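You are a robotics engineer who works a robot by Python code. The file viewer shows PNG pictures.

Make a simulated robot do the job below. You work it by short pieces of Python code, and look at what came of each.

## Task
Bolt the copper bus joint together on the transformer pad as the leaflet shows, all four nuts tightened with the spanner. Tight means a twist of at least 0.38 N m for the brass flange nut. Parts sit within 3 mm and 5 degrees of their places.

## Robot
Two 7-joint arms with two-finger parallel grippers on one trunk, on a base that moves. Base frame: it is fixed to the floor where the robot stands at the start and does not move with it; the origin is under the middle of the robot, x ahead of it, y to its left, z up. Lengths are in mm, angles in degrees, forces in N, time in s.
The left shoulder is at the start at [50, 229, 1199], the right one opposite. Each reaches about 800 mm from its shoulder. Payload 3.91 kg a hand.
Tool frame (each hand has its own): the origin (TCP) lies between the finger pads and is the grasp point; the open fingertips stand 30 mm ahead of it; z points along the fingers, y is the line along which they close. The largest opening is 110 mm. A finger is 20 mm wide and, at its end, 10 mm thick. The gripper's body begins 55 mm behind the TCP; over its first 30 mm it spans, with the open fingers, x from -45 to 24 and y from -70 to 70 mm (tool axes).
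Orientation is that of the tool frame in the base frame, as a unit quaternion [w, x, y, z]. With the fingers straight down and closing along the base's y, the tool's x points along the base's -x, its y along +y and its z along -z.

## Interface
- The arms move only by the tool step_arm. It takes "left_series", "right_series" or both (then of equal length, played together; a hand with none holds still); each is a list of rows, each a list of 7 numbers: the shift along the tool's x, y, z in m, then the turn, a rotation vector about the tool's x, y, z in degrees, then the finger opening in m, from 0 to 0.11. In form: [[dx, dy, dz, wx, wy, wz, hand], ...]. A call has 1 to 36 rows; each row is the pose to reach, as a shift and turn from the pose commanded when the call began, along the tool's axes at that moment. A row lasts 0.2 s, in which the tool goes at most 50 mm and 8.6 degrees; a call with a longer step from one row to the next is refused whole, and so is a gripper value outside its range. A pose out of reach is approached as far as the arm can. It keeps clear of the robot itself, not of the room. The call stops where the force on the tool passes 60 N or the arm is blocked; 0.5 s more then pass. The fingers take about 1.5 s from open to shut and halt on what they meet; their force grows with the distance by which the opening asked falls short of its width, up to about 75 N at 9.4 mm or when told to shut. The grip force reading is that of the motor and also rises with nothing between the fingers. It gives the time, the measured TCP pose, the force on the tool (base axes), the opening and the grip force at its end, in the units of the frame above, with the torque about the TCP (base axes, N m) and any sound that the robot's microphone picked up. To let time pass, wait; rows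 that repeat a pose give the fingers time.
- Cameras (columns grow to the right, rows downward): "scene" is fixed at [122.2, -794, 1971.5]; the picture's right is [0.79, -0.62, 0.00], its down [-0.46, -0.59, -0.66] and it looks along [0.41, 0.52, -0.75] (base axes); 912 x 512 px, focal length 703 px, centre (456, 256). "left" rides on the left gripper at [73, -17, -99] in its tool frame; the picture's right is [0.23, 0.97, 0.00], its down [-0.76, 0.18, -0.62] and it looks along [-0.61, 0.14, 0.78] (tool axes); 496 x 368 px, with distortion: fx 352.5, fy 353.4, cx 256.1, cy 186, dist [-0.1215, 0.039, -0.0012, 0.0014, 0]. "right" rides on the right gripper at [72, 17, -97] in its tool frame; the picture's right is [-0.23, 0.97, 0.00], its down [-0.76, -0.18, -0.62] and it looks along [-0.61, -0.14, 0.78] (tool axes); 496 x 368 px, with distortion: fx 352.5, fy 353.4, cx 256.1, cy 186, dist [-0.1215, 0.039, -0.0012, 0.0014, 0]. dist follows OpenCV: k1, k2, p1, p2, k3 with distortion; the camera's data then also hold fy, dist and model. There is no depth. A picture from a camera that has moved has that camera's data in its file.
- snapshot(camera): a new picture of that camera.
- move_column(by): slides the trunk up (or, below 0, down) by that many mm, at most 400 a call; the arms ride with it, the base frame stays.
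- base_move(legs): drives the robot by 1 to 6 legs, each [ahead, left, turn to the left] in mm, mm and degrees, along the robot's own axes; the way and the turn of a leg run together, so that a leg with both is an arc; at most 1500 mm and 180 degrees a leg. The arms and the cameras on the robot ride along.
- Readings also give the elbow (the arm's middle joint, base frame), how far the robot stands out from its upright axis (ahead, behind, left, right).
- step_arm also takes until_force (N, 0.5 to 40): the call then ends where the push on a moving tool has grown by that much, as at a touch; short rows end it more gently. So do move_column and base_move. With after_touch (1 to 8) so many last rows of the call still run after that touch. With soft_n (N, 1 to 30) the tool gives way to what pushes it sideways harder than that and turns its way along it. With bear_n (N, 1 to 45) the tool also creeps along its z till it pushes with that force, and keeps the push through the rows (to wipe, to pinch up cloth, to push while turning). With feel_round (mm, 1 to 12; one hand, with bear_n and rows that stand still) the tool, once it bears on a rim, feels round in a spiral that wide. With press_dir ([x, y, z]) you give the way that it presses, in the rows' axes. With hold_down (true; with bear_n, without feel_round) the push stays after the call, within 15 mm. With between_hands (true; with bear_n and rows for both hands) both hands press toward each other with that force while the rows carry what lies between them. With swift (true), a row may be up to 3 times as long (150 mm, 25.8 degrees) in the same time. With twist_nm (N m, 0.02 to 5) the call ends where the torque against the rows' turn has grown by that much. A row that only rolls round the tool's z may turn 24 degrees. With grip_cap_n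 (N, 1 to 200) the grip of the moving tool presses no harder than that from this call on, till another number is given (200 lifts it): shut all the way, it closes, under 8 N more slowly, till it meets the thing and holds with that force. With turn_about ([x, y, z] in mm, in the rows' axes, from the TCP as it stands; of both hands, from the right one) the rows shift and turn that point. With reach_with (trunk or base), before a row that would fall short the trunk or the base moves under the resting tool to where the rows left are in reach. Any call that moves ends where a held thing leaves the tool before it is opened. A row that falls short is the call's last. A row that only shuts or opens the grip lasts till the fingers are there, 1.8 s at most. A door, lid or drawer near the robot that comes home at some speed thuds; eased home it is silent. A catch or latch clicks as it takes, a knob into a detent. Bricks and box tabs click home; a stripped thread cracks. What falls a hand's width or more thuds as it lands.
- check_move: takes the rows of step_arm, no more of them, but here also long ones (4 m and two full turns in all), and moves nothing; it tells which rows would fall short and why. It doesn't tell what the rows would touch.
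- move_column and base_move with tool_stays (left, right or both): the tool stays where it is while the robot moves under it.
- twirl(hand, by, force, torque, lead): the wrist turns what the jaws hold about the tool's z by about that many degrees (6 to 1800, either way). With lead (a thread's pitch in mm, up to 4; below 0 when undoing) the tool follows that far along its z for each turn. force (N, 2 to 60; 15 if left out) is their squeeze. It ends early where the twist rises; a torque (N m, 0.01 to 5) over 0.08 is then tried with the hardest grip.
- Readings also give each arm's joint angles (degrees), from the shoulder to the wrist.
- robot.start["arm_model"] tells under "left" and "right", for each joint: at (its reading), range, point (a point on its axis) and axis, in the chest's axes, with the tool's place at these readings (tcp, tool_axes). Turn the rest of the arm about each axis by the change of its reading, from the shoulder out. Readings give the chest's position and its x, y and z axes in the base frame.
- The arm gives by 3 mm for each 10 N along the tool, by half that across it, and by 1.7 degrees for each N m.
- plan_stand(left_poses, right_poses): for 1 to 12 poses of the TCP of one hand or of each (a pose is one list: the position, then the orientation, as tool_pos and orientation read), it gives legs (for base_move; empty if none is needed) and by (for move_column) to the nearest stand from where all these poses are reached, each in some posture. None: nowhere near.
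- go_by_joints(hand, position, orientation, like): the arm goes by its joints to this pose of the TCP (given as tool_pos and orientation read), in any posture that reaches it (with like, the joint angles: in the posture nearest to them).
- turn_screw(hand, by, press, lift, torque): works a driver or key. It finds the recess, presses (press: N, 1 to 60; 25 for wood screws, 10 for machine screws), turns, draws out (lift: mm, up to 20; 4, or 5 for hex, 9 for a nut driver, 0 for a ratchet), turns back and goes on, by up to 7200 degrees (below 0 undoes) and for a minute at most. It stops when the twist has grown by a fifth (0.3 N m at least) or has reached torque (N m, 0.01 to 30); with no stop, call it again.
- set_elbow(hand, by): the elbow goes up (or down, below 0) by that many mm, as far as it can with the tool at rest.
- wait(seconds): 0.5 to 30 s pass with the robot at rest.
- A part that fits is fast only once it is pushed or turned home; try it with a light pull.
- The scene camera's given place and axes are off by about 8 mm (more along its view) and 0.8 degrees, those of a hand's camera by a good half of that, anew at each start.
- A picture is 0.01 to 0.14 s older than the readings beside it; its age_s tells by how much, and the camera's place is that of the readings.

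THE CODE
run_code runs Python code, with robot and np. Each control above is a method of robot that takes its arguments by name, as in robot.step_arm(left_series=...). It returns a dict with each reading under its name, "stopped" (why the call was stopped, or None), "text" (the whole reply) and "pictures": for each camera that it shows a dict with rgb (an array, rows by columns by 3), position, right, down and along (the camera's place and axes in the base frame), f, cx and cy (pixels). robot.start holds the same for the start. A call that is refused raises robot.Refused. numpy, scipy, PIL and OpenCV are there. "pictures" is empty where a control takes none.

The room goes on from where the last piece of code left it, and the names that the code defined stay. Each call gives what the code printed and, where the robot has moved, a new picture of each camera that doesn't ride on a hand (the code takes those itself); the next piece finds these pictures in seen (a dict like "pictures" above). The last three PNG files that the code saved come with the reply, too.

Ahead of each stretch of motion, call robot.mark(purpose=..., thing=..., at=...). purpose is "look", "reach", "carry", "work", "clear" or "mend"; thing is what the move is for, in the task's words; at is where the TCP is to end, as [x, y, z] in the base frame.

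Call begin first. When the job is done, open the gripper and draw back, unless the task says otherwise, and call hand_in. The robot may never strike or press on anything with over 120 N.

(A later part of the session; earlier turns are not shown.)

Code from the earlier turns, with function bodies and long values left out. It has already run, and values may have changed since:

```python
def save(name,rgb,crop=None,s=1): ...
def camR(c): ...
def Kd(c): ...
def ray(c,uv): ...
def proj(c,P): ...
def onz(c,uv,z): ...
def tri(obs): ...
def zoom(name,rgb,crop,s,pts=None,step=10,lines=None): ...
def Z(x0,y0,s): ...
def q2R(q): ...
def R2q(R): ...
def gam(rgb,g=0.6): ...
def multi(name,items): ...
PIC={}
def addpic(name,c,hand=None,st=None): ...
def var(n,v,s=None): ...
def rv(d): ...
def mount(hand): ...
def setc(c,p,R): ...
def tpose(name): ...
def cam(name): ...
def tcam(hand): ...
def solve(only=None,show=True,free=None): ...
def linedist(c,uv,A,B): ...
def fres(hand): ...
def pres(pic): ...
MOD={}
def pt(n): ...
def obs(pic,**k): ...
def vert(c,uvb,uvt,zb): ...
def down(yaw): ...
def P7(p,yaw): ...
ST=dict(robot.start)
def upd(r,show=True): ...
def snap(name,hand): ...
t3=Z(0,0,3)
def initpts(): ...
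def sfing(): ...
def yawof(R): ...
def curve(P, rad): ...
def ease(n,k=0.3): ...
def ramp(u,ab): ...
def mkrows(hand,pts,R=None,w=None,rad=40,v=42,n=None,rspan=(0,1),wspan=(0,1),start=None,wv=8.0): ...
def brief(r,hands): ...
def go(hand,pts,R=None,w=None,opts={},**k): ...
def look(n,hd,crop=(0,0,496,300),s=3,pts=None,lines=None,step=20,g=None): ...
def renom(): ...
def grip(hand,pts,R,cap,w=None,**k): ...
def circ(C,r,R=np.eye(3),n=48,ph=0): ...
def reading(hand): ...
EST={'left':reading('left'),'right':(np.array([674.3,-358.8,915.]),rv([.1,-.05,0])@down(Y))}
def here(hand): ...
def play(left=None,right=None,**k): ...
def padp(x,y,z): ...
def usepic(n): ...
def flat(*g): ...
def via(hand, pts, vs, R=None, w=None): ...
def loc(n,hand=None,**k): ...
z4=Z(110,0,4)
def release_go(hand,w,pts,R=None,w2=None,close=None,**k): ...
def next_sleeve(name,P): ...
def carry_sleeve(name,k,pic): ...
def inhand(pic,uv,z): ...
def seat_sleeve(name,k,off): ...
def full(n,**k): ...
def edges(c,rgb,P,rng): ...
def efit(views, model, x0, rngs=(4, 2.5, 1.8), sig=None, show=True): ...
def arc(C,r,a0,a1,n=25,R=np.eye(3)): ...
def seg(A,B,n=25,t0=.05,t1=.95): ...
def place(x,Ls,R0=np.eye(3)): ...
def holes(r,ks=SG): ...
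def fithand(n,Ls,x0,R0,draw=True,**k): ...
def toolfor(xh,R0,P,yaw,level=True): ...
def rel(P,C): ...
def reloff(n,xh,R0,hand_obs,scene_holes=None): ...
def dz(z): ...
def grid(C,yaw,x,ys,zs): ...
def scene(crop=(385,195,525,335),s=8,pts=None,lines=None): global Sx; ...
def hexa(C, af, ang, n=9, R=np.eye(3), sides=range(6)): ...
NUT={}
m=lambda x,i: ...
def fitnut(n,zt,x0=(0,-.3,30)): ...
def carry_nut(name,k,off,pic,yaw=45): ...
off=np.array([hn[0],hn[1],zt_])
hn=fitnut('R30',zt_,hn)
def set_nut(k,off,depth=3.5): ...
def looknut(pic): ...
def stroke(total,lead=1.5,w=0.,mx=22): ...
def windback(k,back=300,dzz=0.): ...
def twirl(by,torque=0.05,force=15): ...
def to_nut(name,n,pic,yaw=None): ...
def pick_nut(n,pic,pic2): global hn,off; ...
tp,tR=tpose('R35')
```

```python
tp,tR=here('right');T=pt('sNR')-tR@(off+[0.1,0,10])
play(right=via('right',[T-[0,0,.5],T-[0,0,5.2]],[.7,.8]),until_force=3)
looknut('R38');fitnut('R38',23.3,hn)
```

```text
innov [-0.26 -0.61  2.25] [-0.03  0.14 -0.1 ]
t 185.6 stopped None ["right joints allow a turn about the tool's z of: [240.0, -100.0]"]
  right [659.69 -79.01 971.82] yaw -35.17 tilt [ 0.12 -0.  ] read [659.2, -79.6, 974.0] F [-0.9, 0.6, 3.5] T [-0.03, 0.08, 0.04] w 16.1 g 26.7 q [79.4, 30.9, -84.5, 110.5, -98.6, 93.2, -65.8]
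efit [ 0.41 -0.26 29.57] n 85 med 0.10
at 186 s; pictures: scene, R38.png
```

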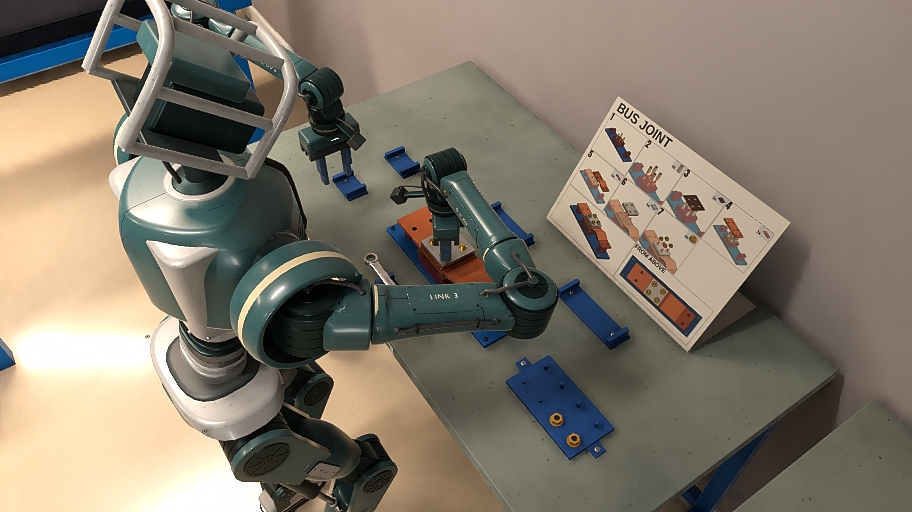

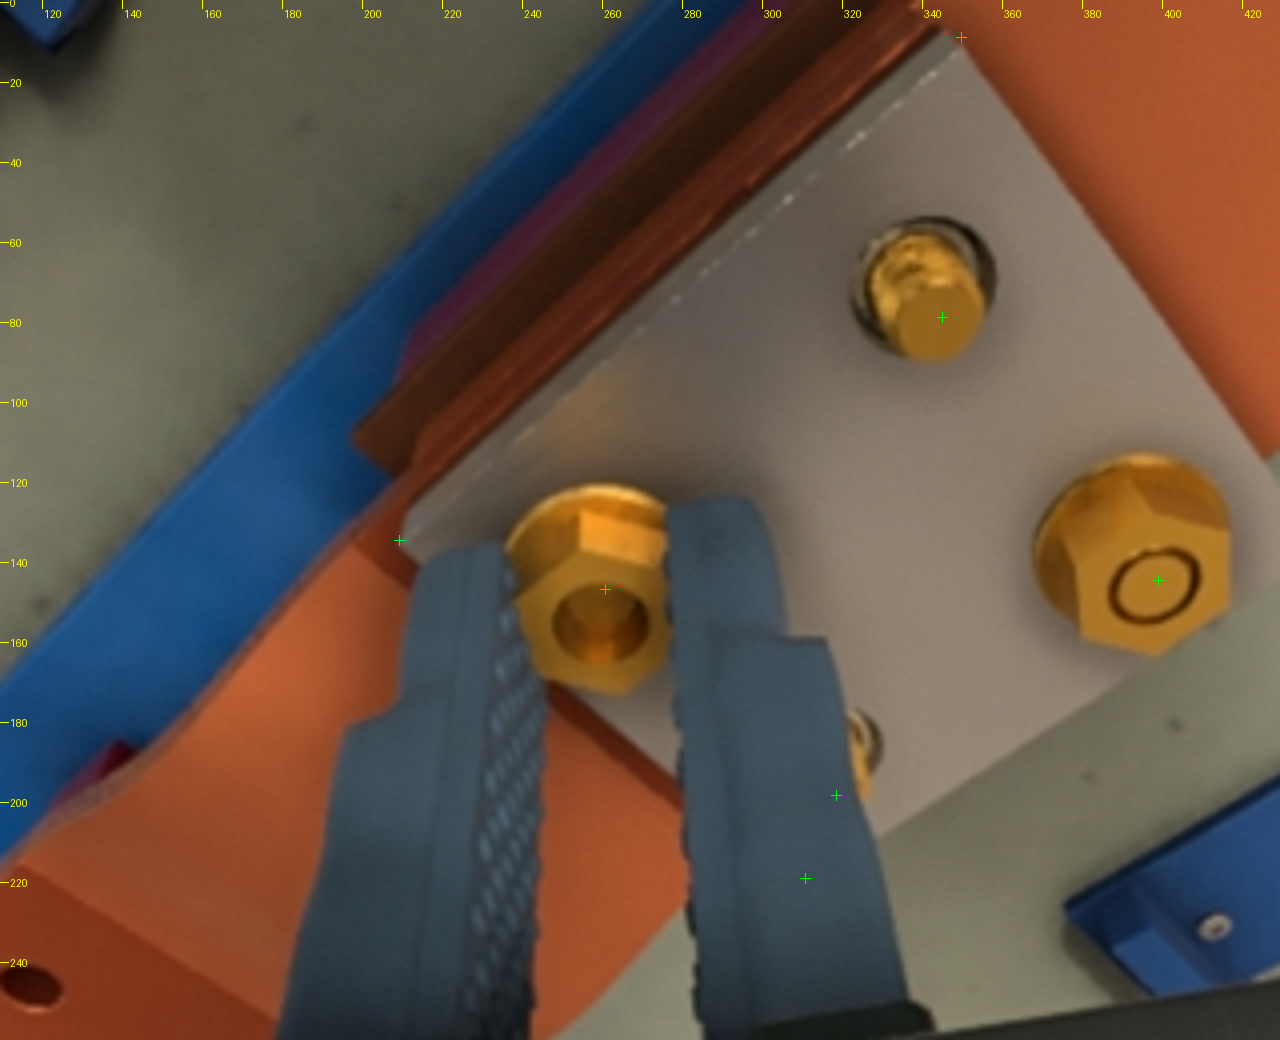

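```python
loc('R38','right',sNL=z4(938,321),sFL=z4(1155,587),h3=z4(31,986))
tp,tR=tpose('R38');print('nut-stud',tp+tR@(off+[0,0,10])-pt('sNR'))
def run_down(name):
    robot.mark(purpose='work',thing=name,at=list(here('right')[0]-[0,0,6]))
    r=play(right=[[0,0,0,0,0,8.,0],[0,0,-.0002,0,0,20.,0],[0,0,-.0005,0,0,32.,0],[0,0,-.0008,0,0,40.,0]],twist_nm=.15)
    if not r['stopped']: return twirl(1650)
run_down('second brass flange nut')
looknut('R39')
```

```text
loc R38 [660.07 -78.88 972.41] yaw -35.18 [ 0.01 -0.03] e [ 0.43  0.51 -0.85  0.01  0.01  0.06] rms px 0.15
nut-stud [ 0.32 -0.11 -4.05]
  innov [-1.83 -1.1  -0.24] [0.02 0.1  0.05]
t 186.8 stopped None ["right joints allow a turn about the tool's z of: [200.0, -140.0]"]
  right [659.62 -79.16 973.15] yaw -75.16 tilt [-0.01 -0.02] read [658.7, -79.9, 973.8] F [-0.4, -0.3, -0.6] T [0.0, -0.03, -0.01] w 16.1 g 26.3 q [77.6, 30.8, -82.5, 110.6, -99.6, 94.8, -26.0]
t 243.0 stopped the twist at the wrist rose to the torque asked for ['fingers rolled: 1365.0', 'strokes: 10', 'stopped: the twist at the wrist rose to the torque asked for']
  right [658.99 -78.57 967.68] yaw -121.44 tilt [-0.16 -0.21] read [658.1, -78.6, 967.3] F [0.2, 0.5, 0.4] T [0.02, 0.0, 0.03] w 26.3 g 0.1 q [73.0, 30.0, -78.3, 110.3, -102.7, 98.0, 19.5]
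[579.5, -366.1, 1121.1]
at 243 s; pictures: scene, R39.png
```

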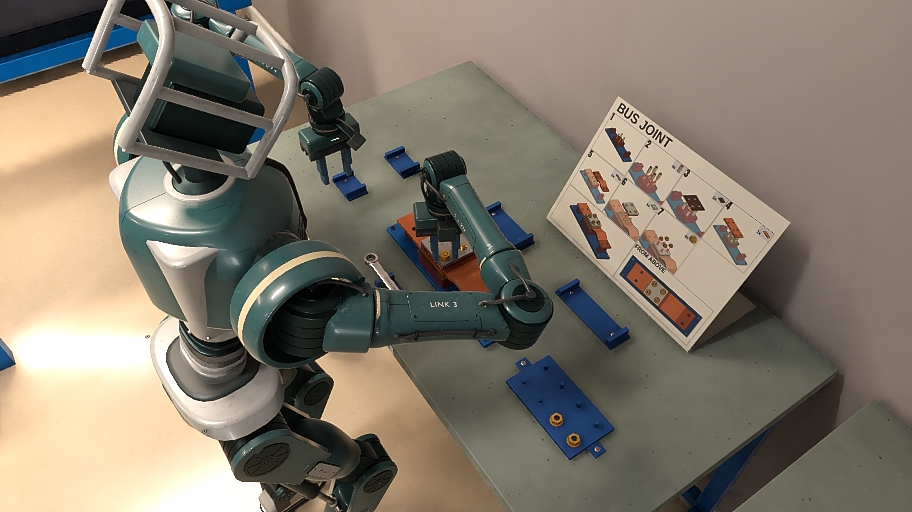

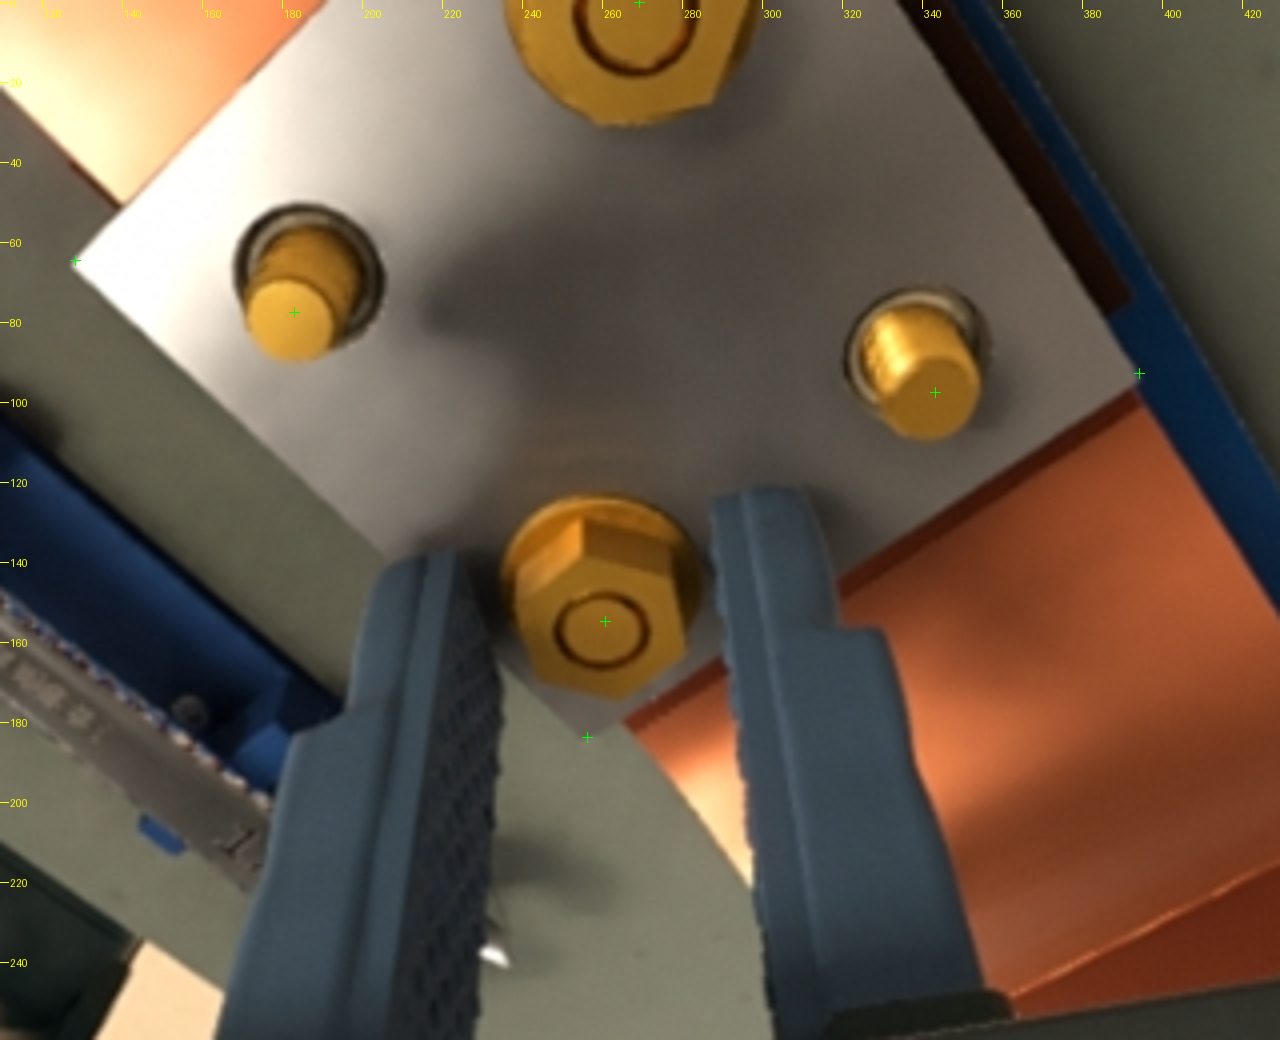

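```python
loc('R39','right',sNR=z4(602,631),sNL=z4(290,321),sFR=z4(932,399))
to_nut('third brass flange nut','n3','R40')
```

```text
loc R39 [660.06 -78.47 967.16] yaw -121.48 [-0.09 -0.17] e [ 0.62  0.09 -0.71  0.   -0.03 -0.04] rms px 0.22
  innov [-2.82  1.21 -0.42] [ 0.22  0.22 -0.06]
t 246.2 stopped None ["right joints allow a turn about the tool's z of: [260.0, -70.0]"]
  right [ 617.27 -446.7   913.72] yaw -64.54 tilt [-0.05  0.06] read [615.0, -446.8, 913.4] F [0.3, 0.2, -0.5] T [-0.02, 0.0, 0.03] w 29.5 g 0.1 q [58.4, 87.6, -75.3, 108.8, -96.5, 74.6, -93.3]
at 246 s; pictures: scene, R40.png
```

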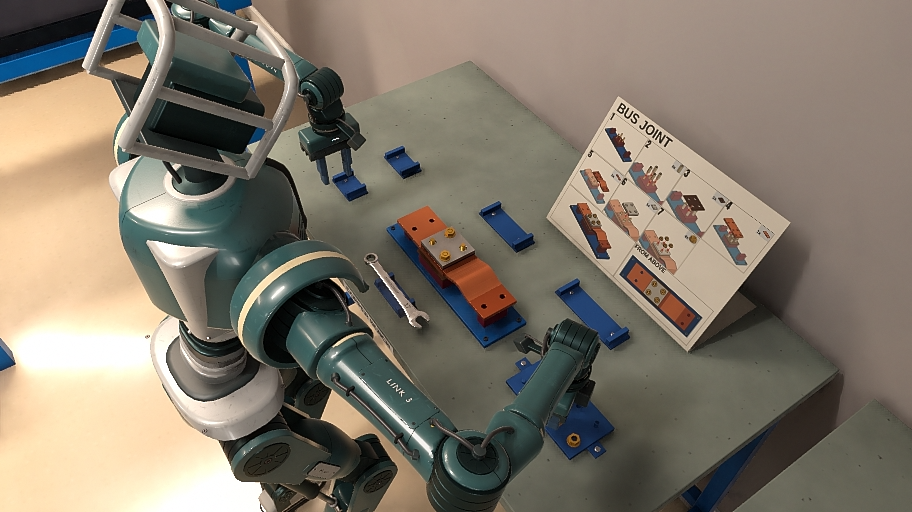

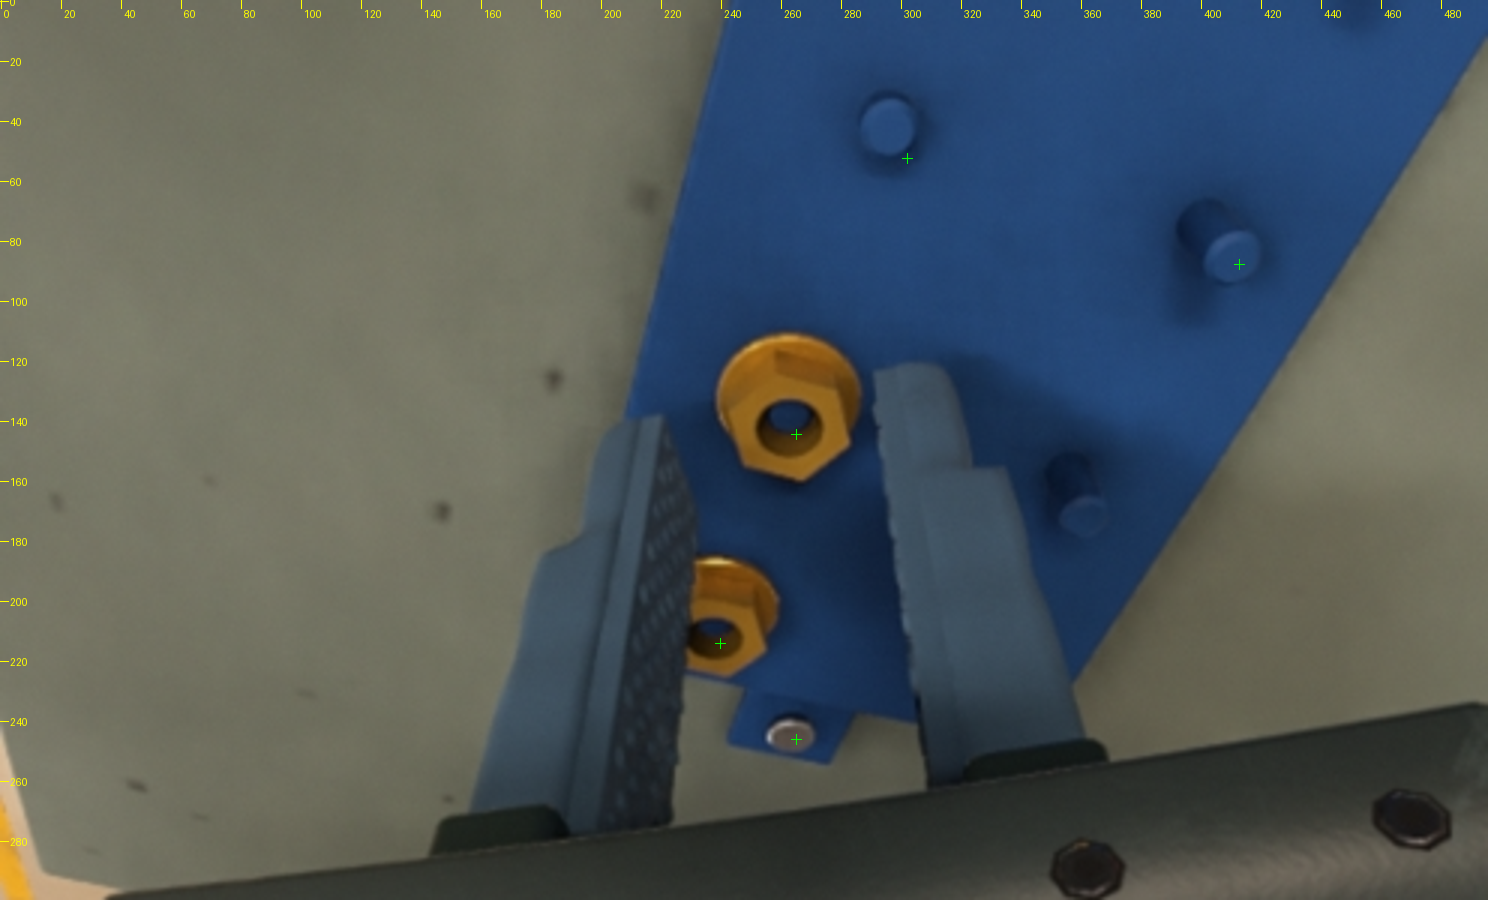

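```python
loc('R40','right',n3=t3(789,429),n4=t3(715,639),pg2=t3(1232,257),tab2=t3(790,737))
pick_nut('n3','R40','R41')
if abs(ST['right_width']-16.2)<1:
    carry_nut('third brass flange nut','FR',off,'R42',-20);fitnut('R42',23.3,hn)
```

```text
loc R40 [ 616.53 -445.93  913.61] yaw -64.55 [-0.17  0.24] e [ 1.29 -0.64  0.21  0.05 -0.04 -0.01] rms px 0.22
efit [ 617.8  -447.04   25.29   17.21    5.21] n 102 med 0.09
  innov [-0.47 -1.38  0.69] [-0.11 -0.26  0.07]
t 248.3 stopped None ["right joints allow a turn about the tool's z of: [260.0, -70.0]"]
  right [ 617.98 -447.24  899.99] yaw -64.70 tilt [ 0.06 -0.03] read [617.5, -449.0, 901.3] F [0.3, 0.3, 0.4] T [-0.01, 0.01, 0.02] w 16.2 g 27.9 q [57.1, 86.8, -76.1, 107.8, -97.9, 72.4, -93.1]
efit [ 1.03 -0.26 29.77] n 85 med 0.10
  innov [-1.11  0.22 -0.85] [-0.18 -0.02  0.27]
t 251.8 stopped None ["right joints allow a turn about the tool's z of: [260.0, -80.0]"]
  right [702.03 -82.13 982.25] yaw -19.93 tilt [ 0.   -0.05] read [701.5, -83.2, 982.3] F [0.4, -0.3, -0.2] T [-0.05, -0.01, 0.01] w 16.2 g 27.6 q [76.1, 28.2, -77.7, 101.3, -101.0, 98.0, -89.1]
efit [ 1.08 -0.24 29.87] n 85 med 0.11
at 252 s; pictures: scene, R41.png, R42.png
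```

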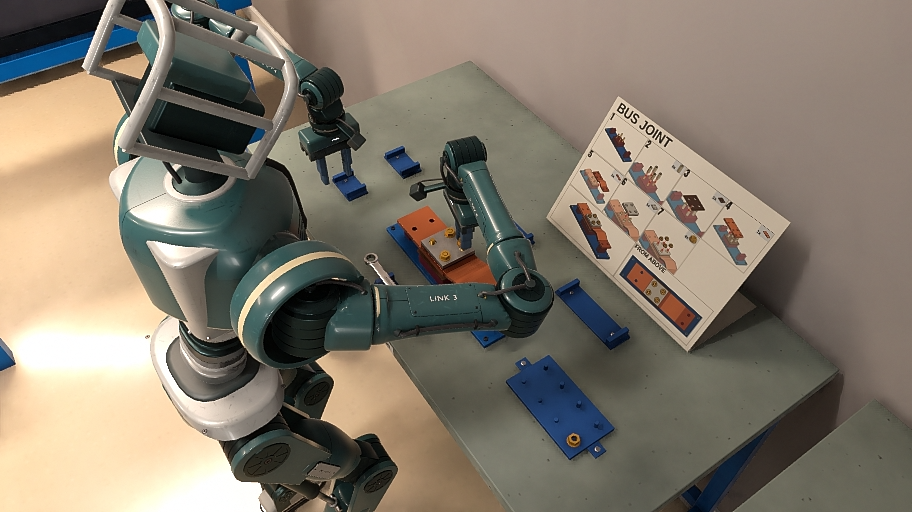

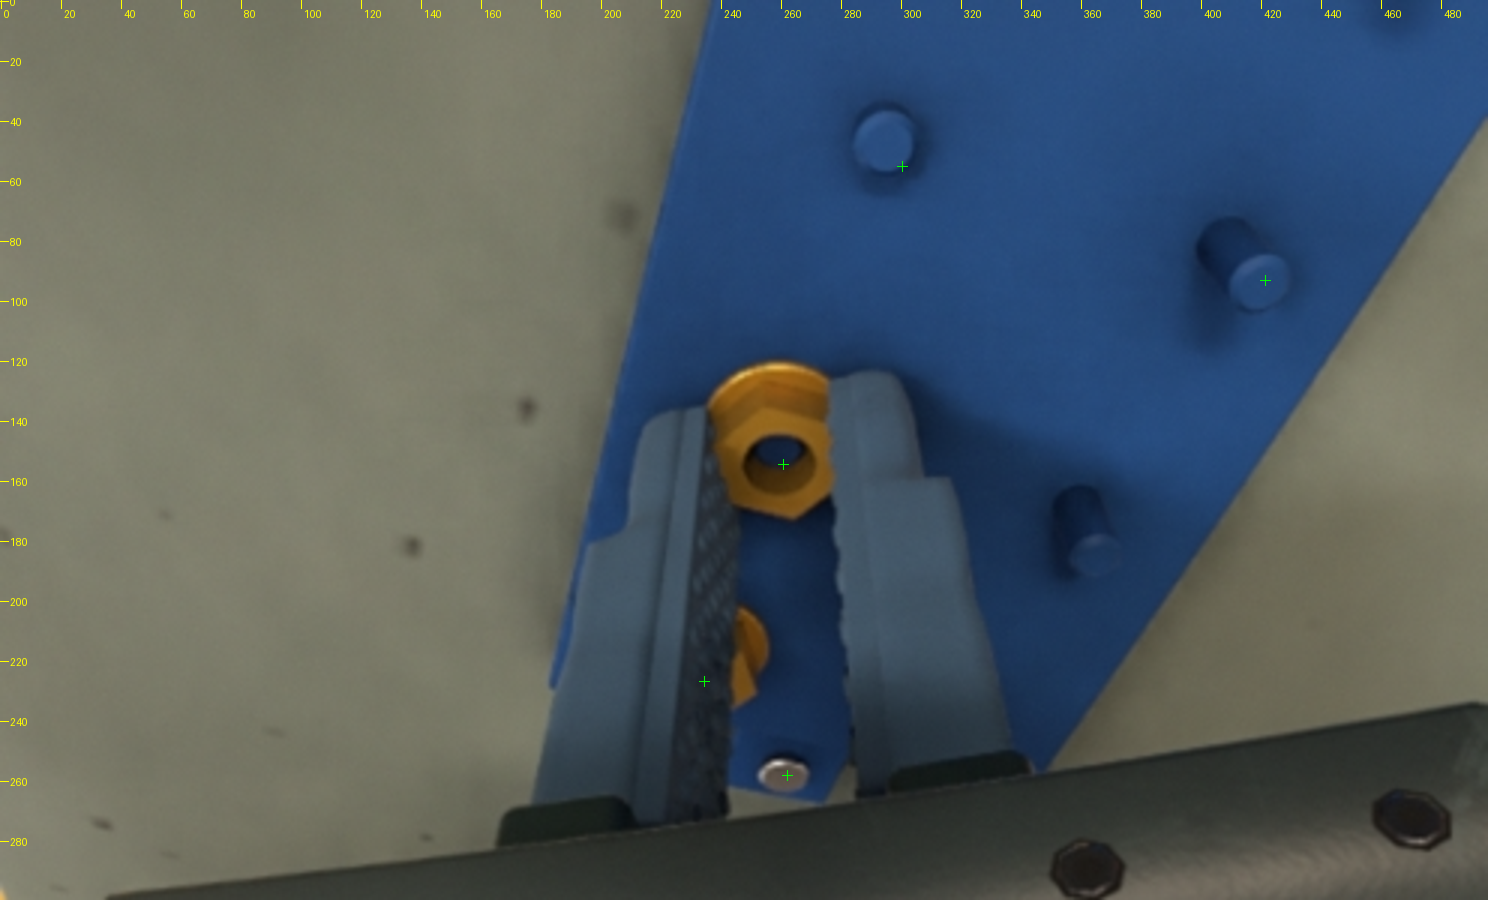

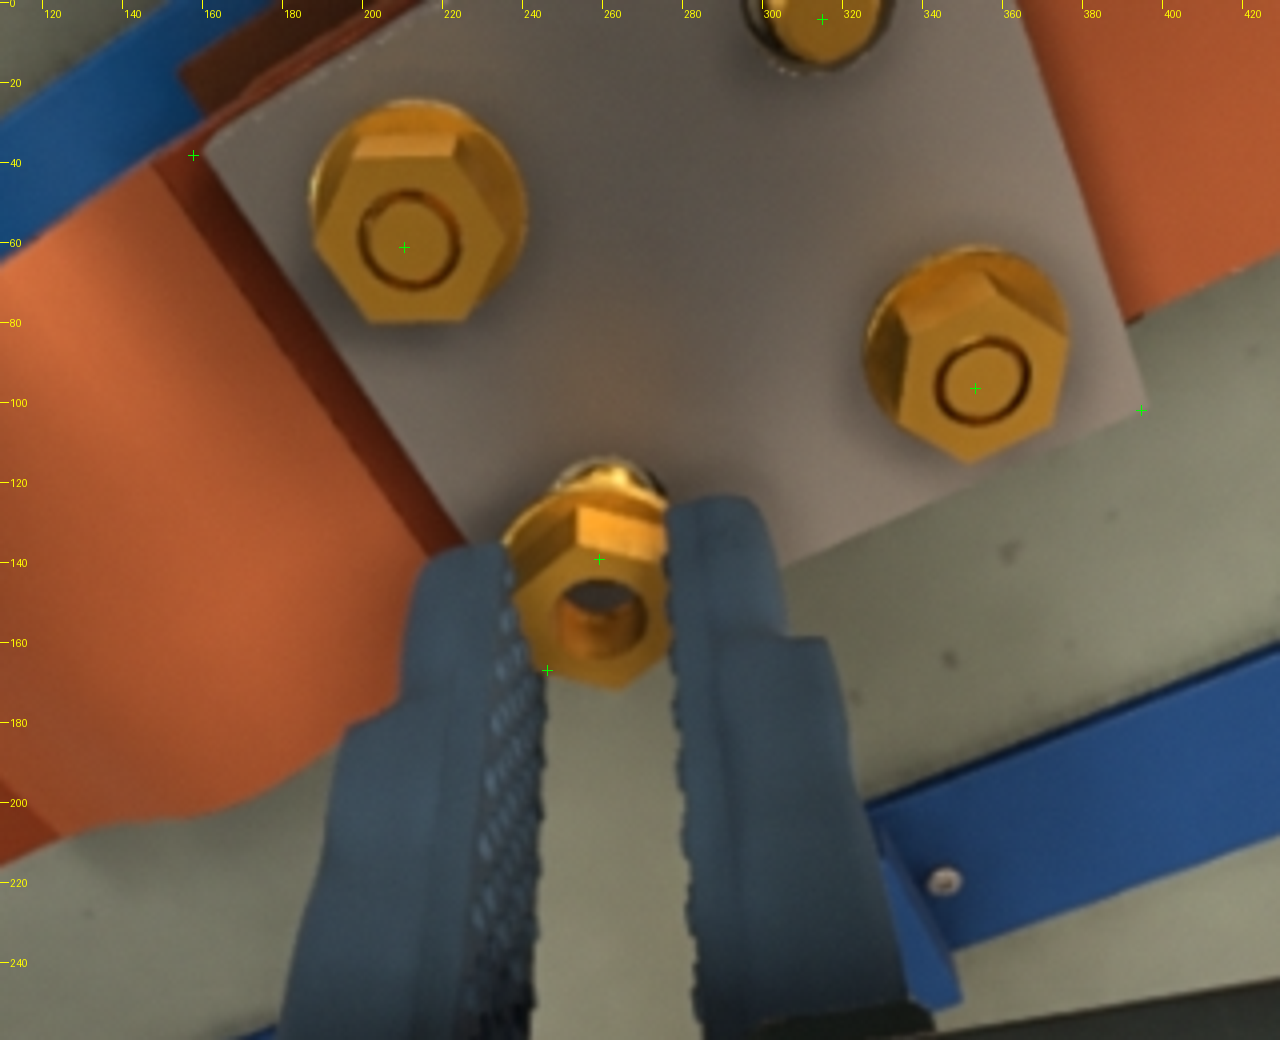

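```python
loc('R41',n3=t3(779,464),pg2=t3(1259,282),tab2=t3(783,777));tp,tR=tpose('R41');zz=(tR.T@(NUT['n3'][:3]-tp));print(zz)
zt_=(zz[2]+23.3)/2;hn=fitnut('R42',zt_,hn);off=np.array([hn[0],hn[1],zt_])
loc('R42','right',sNR=z4(410,241),sFL=z4(983,381),sNL=z4(826,14))
tp,tR=tpose('R42');print('nut-stud',tp+tR@(off+[0,0,10])-pt('sFR'))
set_nut('FR',off,4.6)
looknut('R43');fitnut('R43',zt_,hn)
```

```text
loc R41 [ 618.39 -447.64  900.22] yaw -64.56 [ 0.28 -0.05] e [0.7  0.28 0.11 0.06 0.01 0.07] rms px 0.22
[ 0.82 -0.19 23.69]
efit [ 0.96 -0.27 29.74] n 85 med 0.11
loc R42 [701.16 -82.07 981.69] yaw -19.76 [ 0.04 -0.18] e [ 0.12 -0.73  0.43 -0.02  0.01 -0.07] rms px 0.38
nut-stud [-1.06 -0.03  5.04]
t 254.0 stopped stopped in row 9 (right hand): the force on the tool changed by as much as was asked; the commanded pose now lies on the row's line, as far along as the tool got ["right joints allow a turn about the tool's z of: [260.0, -80.0]", "stopped in row 9 (right hand): the force on the tool changed by as much as was asked; the commanded pose now lies on the row's line, as far along as the tool got"]
  right [702.57 -82.26 973.42] yaw -19.83 tilt [-0.04 -0.17] read [702.8, -81.7, 972.6] F [-2.5, 0.7, 0.2] T [0.02, 0.04, 0.02] w 16.2 g 27.5 q [75.4, 28.2, -78.2, 100.8, -101.7, 97.1, -89.6]
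efit [ 1.15 -0.3  29.51] n 85 med 0.11
at 254 s; pictures: scene, R43.png
```

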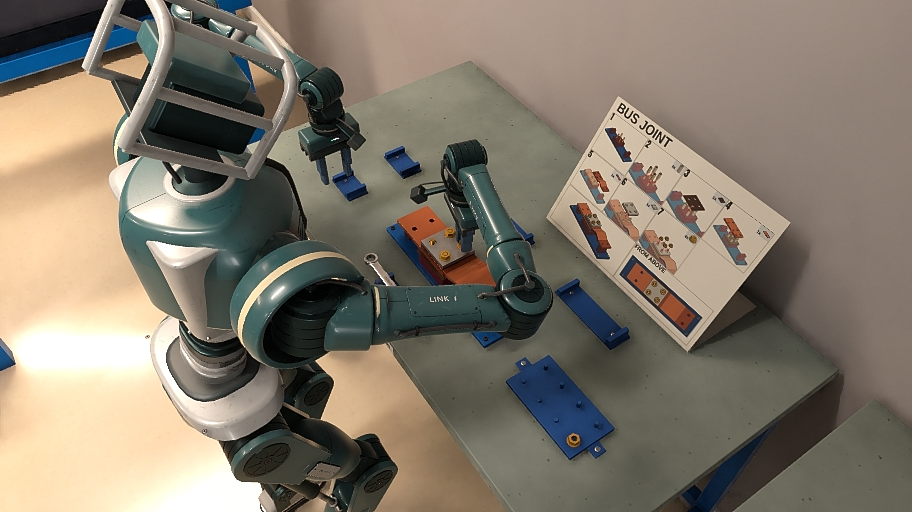

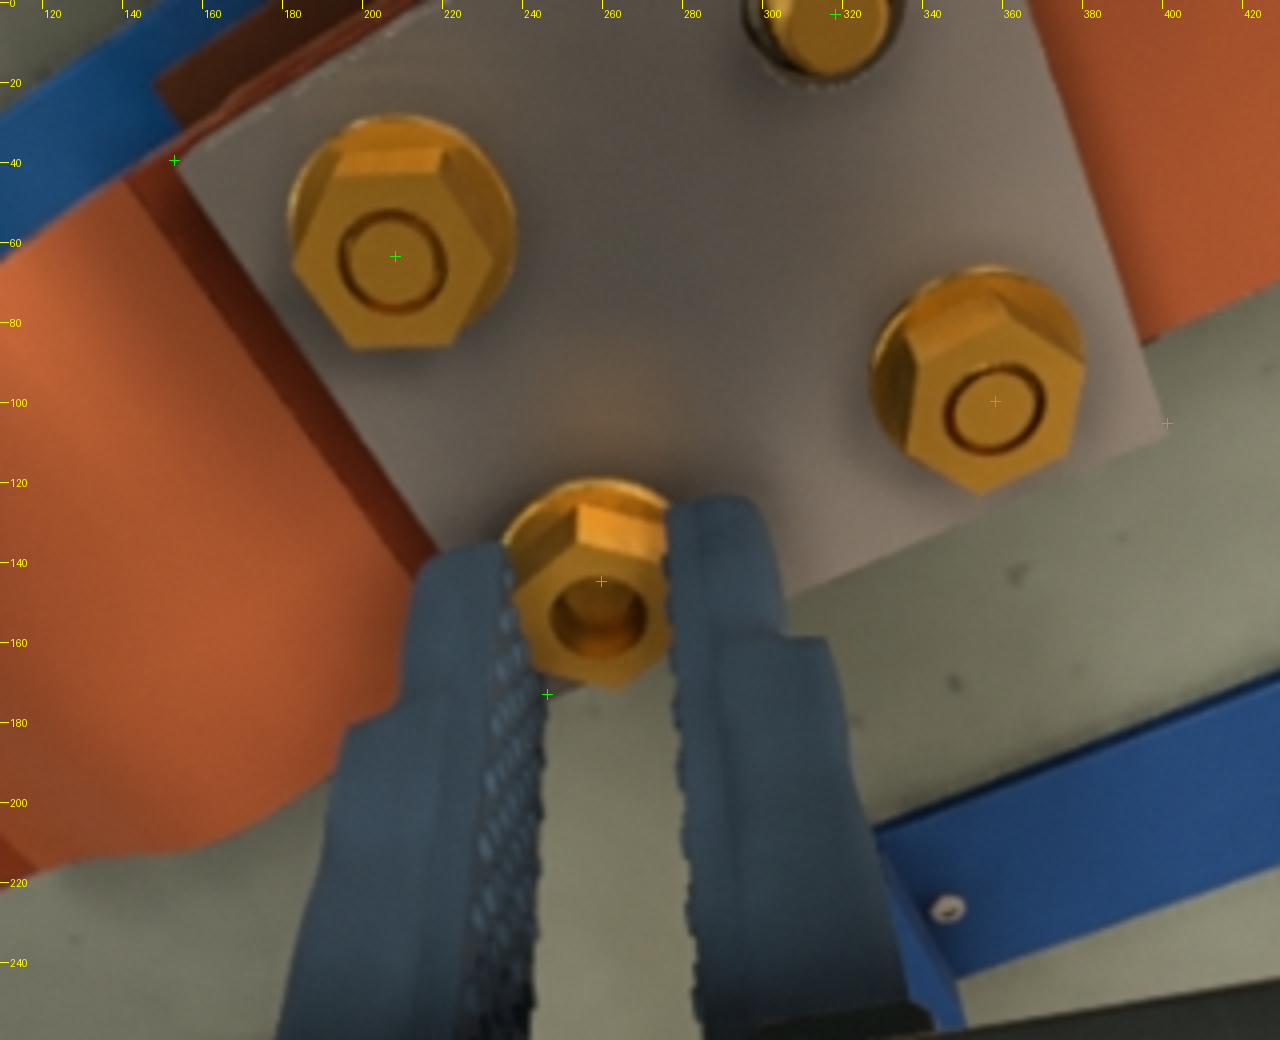

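```python
loc('R43','right',sNR=z4(393,263),sFL=z4(995,411),sNL=z4(836,27))
def start_nut(name,k,ang=200,side=(0,0)):
    tp,tR=here('right');d=tp+tR@(off+[0,0,10])-pt('s'+k);print('nut-stud',d)
    robot.mark(purpose='work',thing=name,at=list(tp-[0,0,6]))
    rows=stroke(ang);ex=np.clip(d[2]+4.3,-1,1.2);s_=tR.T@[side[0],side[1],0]
    for i,r_ in enumerate(rows):
        u=min(1,(i+1)/2);r_[2]+=float(ex*u/1000);r_[0]+=float(s_[0]*u/1000);r_[1]+=float(s_[1]*u/1000)
    return play(right=rows,turn_about=[float(off[0]),0,0],twist_nm=.15)
try: start_nut('third brass flange nut','FR',200,(-.3,.1))
except robot.Refused as e: print(e)
looknut('R44')
```

```text
loc R43 [701.97 -82.02 973.23] yaw -19.78 [-0.04 -0.12] e [-0.49  0.51 -0.6  -0.03  0.01  0.11] rms px 0.40
nut-stud [-0.3   0.05 -3.43]
  innov [-0.11  1.28  0.66] [0.28 0.26 0.23]
t 256.6 stopped None ["right joints allow a turn about the tool's z of: [60.0, -280.0]"]
  right [700.   -80.67 971.69] yaw 140.28 tilt [-0.11 -0.05] read [699.1, -80.3, 973.0] F [-5.9, 3.6, 1.6] T [0.16, 0.15, -0.01] w 16.2 g 27.7 q [72.3, 27.7, -74.6, 101.2, -103.8, 99.5, 110.0]
at 257 s; pictures: scene, R44.png
```

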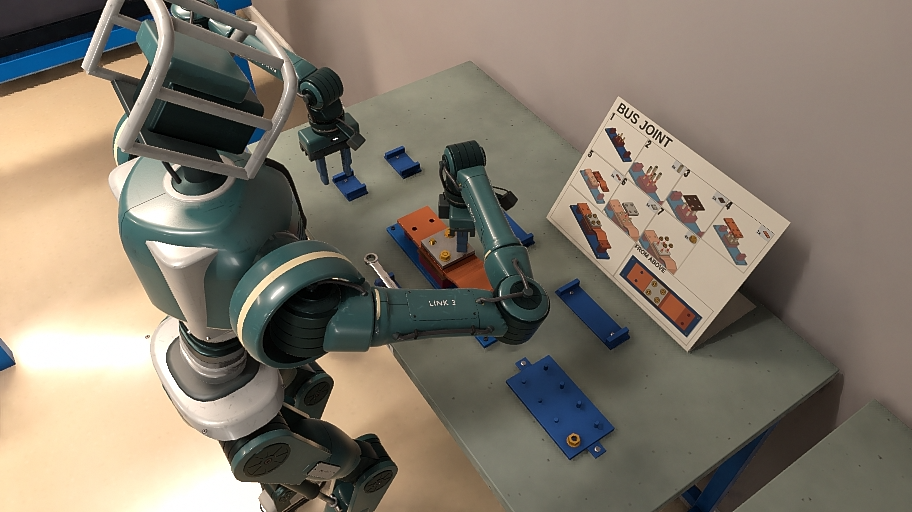

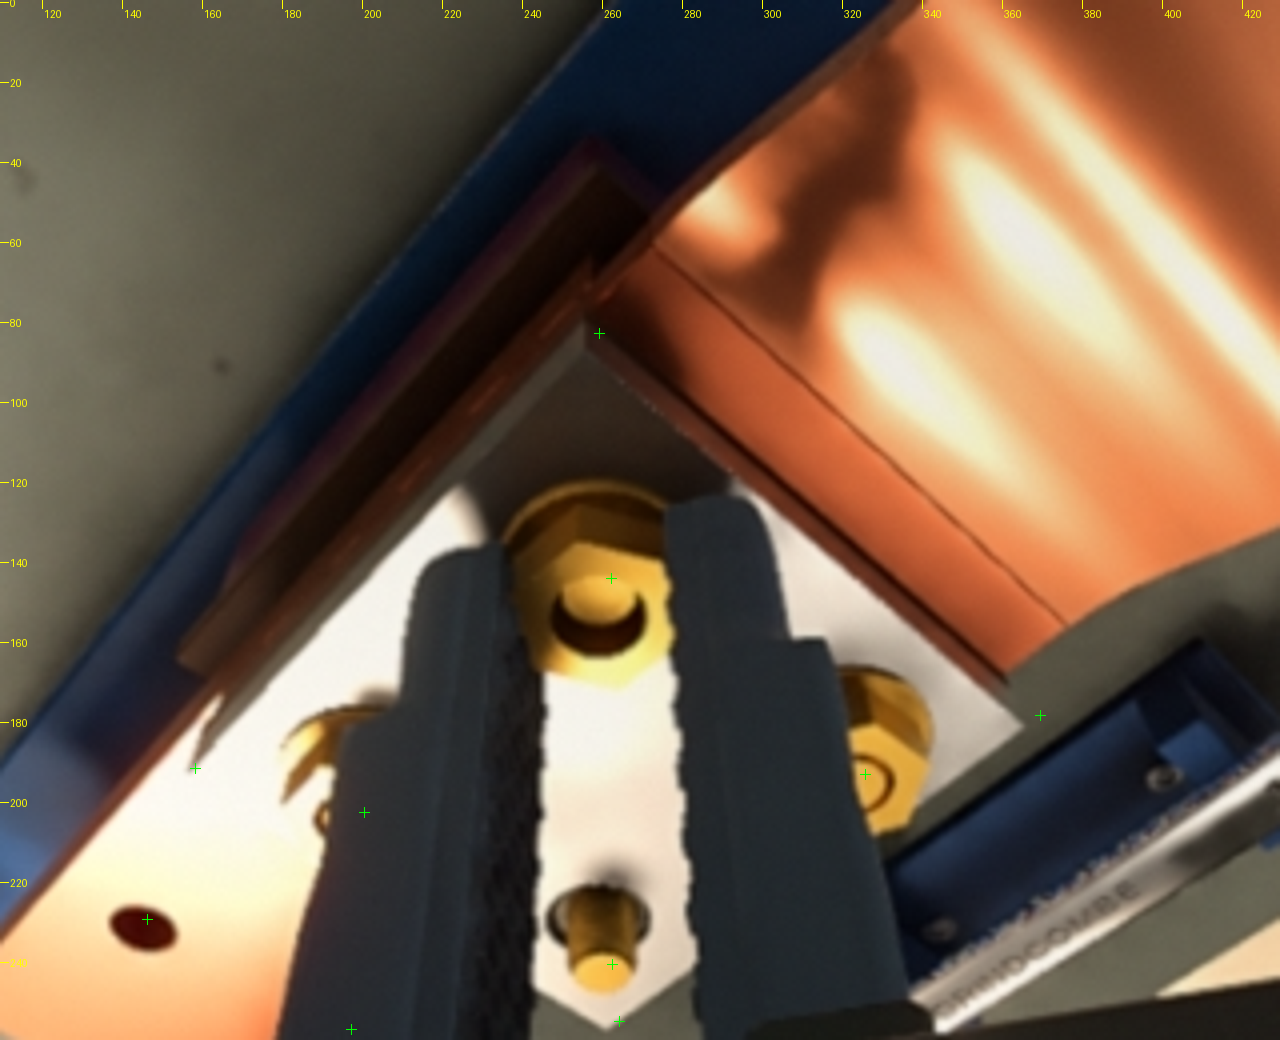

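```python
loc('R44','right',sFR=z4(599,591),sNL=z4(602,973),h1=z4(143,929),sNR=z4(856,785))
tp,tR=tpose('R44');print('nut-stud',tp+tR@(off+[0,0,10])-pt('sFR'))
EST['right']=(tp-0.13*np.array([-5.9,3.6,0]),tR)
windback('FR',180,-.5)
looknut('R45');print(fitnut('R45',zt_,hn))
twirl(1450)
looknut('R46')
```

```text
loc R44 [700.1  -81.13 971.24] yaw 140.36 [-0.32  0.15] e [-0.23 -1.72 -0.53 -0.04 -0.03 -0.08] rms px 0.29
nut-stud [-0.43  0.62 -5.42]
  innov [ 0.32 -0.12  1.47] [-0.26 -0.25 -0.17]
t 260.1 stopped None ["right joints allow a turn about the tool's z of: [240.0, -100.0]"]
  right [701.28 -82.43 972.1 ] yaw -39.68 tilt [-0.26  0.09] read [701.6, -81.8, 973.6] F [-0.5, 0.5, 0.2] T [0.01, 0.0, -0.02] w 27.4 g 0.0 q [80.2, 29.0, -84.3, 101.1, -98.2, 92.7, -68.5]
efit [ 0.66 -0.14 29.29] n 85 med 0.11
[ 0.66 -0.14 29.29]
t 309.8 stopped the twist at the wrist rose to the torque asked for ['fingers rolled: 1199.0', 'strokes: 9', 'stopped: the twist at the wrist rose to the torque asked for']
  right [699.65 -81.57 968.28] yaw -109.91 tilt [ 0.35 -0.45] read [700.3, -82.4, 967.8] F [-0.5, -0.3, 0.4] T [0.0, 0.0, -0.04] w 26.6 g 0.0 q [76.5, 28.5, -80.6, 101.4, -101.6, 95.3, 1.5]
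[583.9, -356.8, 1135.8]
at 310 s; pictures: scene, R45.png, R46.png
```

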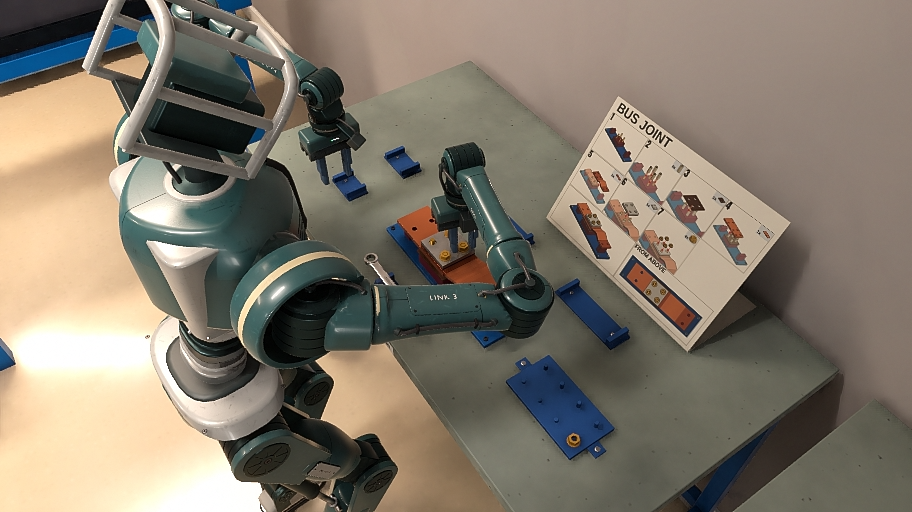

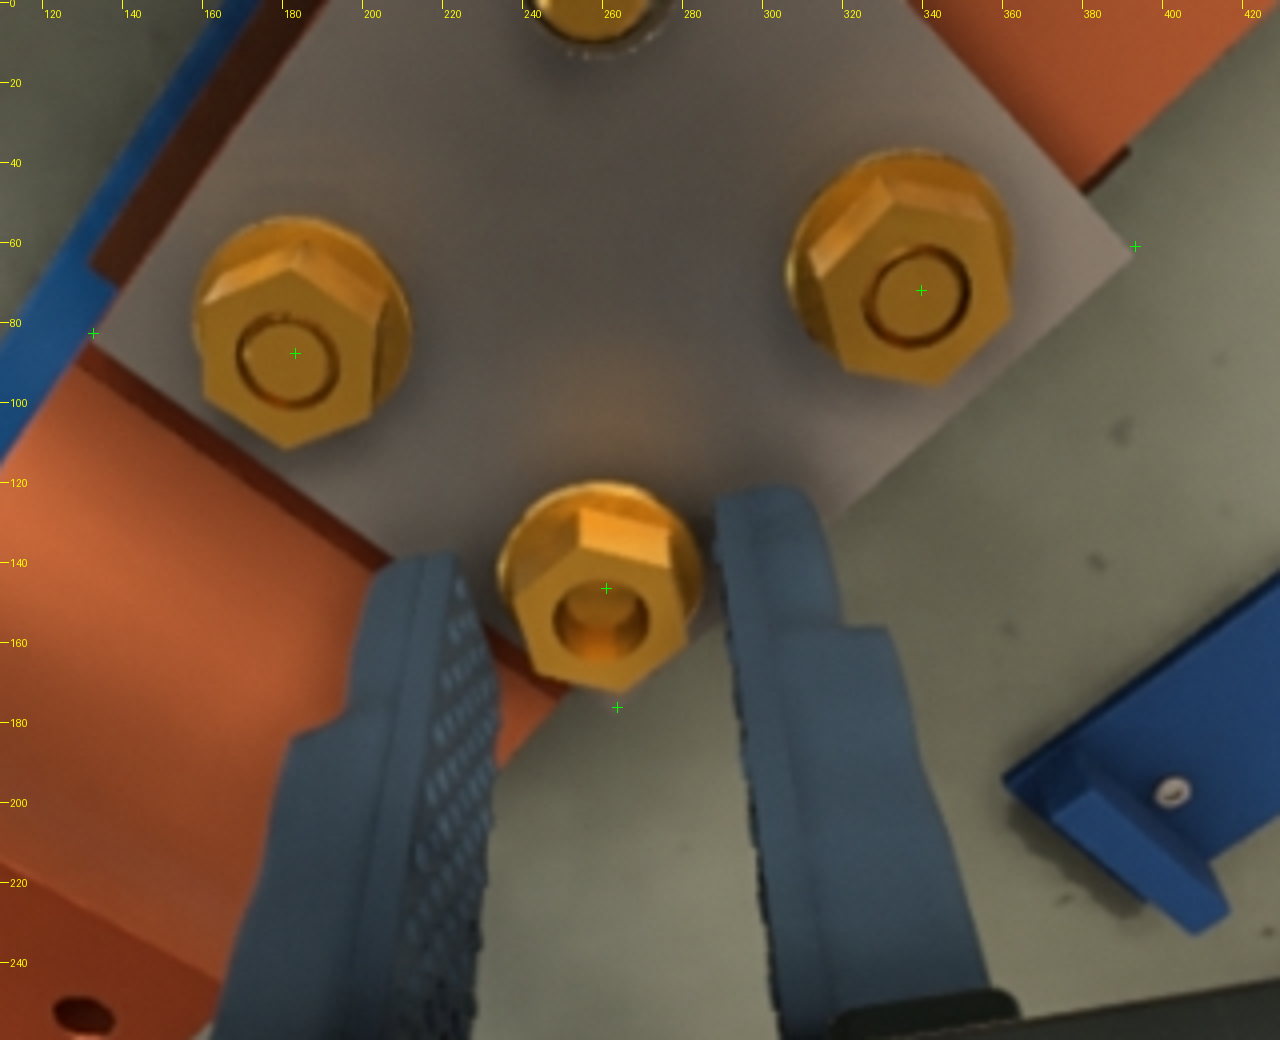

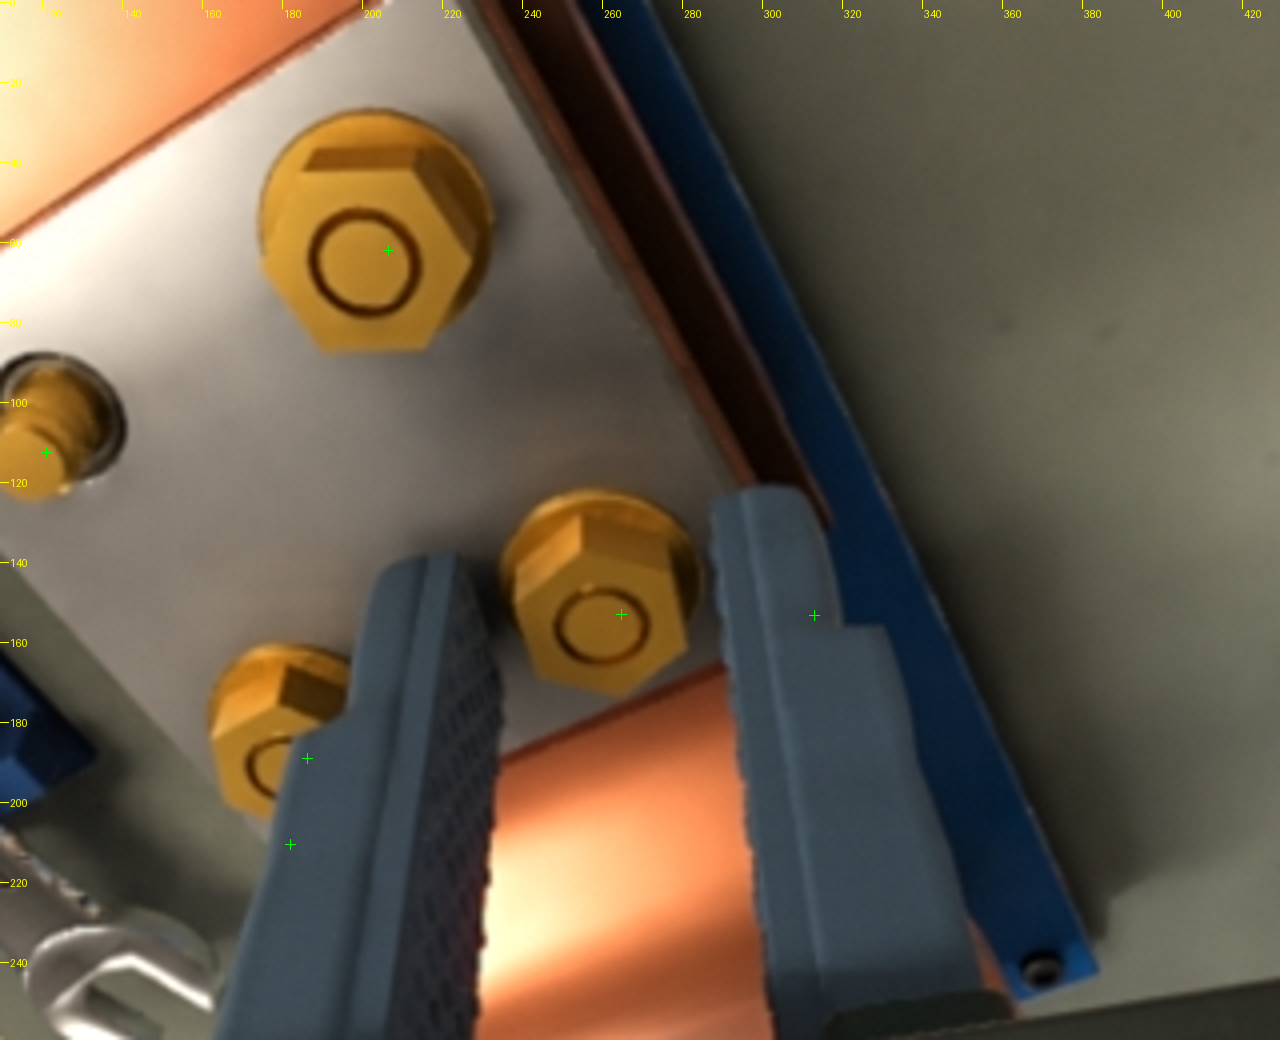

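```python
loc('R45',sNR=z4(288,363),sFL=z4(917,298),h3=z4(84,1016))
loc('R46','right',sFL=z4(365,263),sFR=z4(602,626),sNL=z4(26,463),scr2=z4(1043,970))
to_nut('fourth brass flange nut','n4','R47')
```

```text
loc R45 [697.39 -82.5  967.69] yaw -47.75 [-0.19  0.09] e [-4.09  0.37 -5.32  0.12  0.13 -7.9 ] rms px 14.29
loc R46 [701.54 -81.56 967.76] yaw -109.90 [ 0.35 -0.51] e [ 2.22 -0.4  -0.77 -0.07  0.01 -0.01] rms px 0.16
  innov [ 0.43 -1.65 -0.01] [ 0.04 -0.04  0.21]
t 313.4 stopped None ["right joints allow a turn about the tool's z of: [270.0, -70.0]"]
  right [ 614.56 -493.45  913.8 ] yaw -64.65 tilt [0.01 0.01] read [614.5, -494.3, 915.2] F [-0.3, -0.3, 0.5] T [-0.01, -0.02, 0.02] w 29.3 g 0.0 q [61.3, 90.1, -78.6, 102.1, -93.7, 73.1, -102.7]
at 313 s; pictures: scene, R47.png
```

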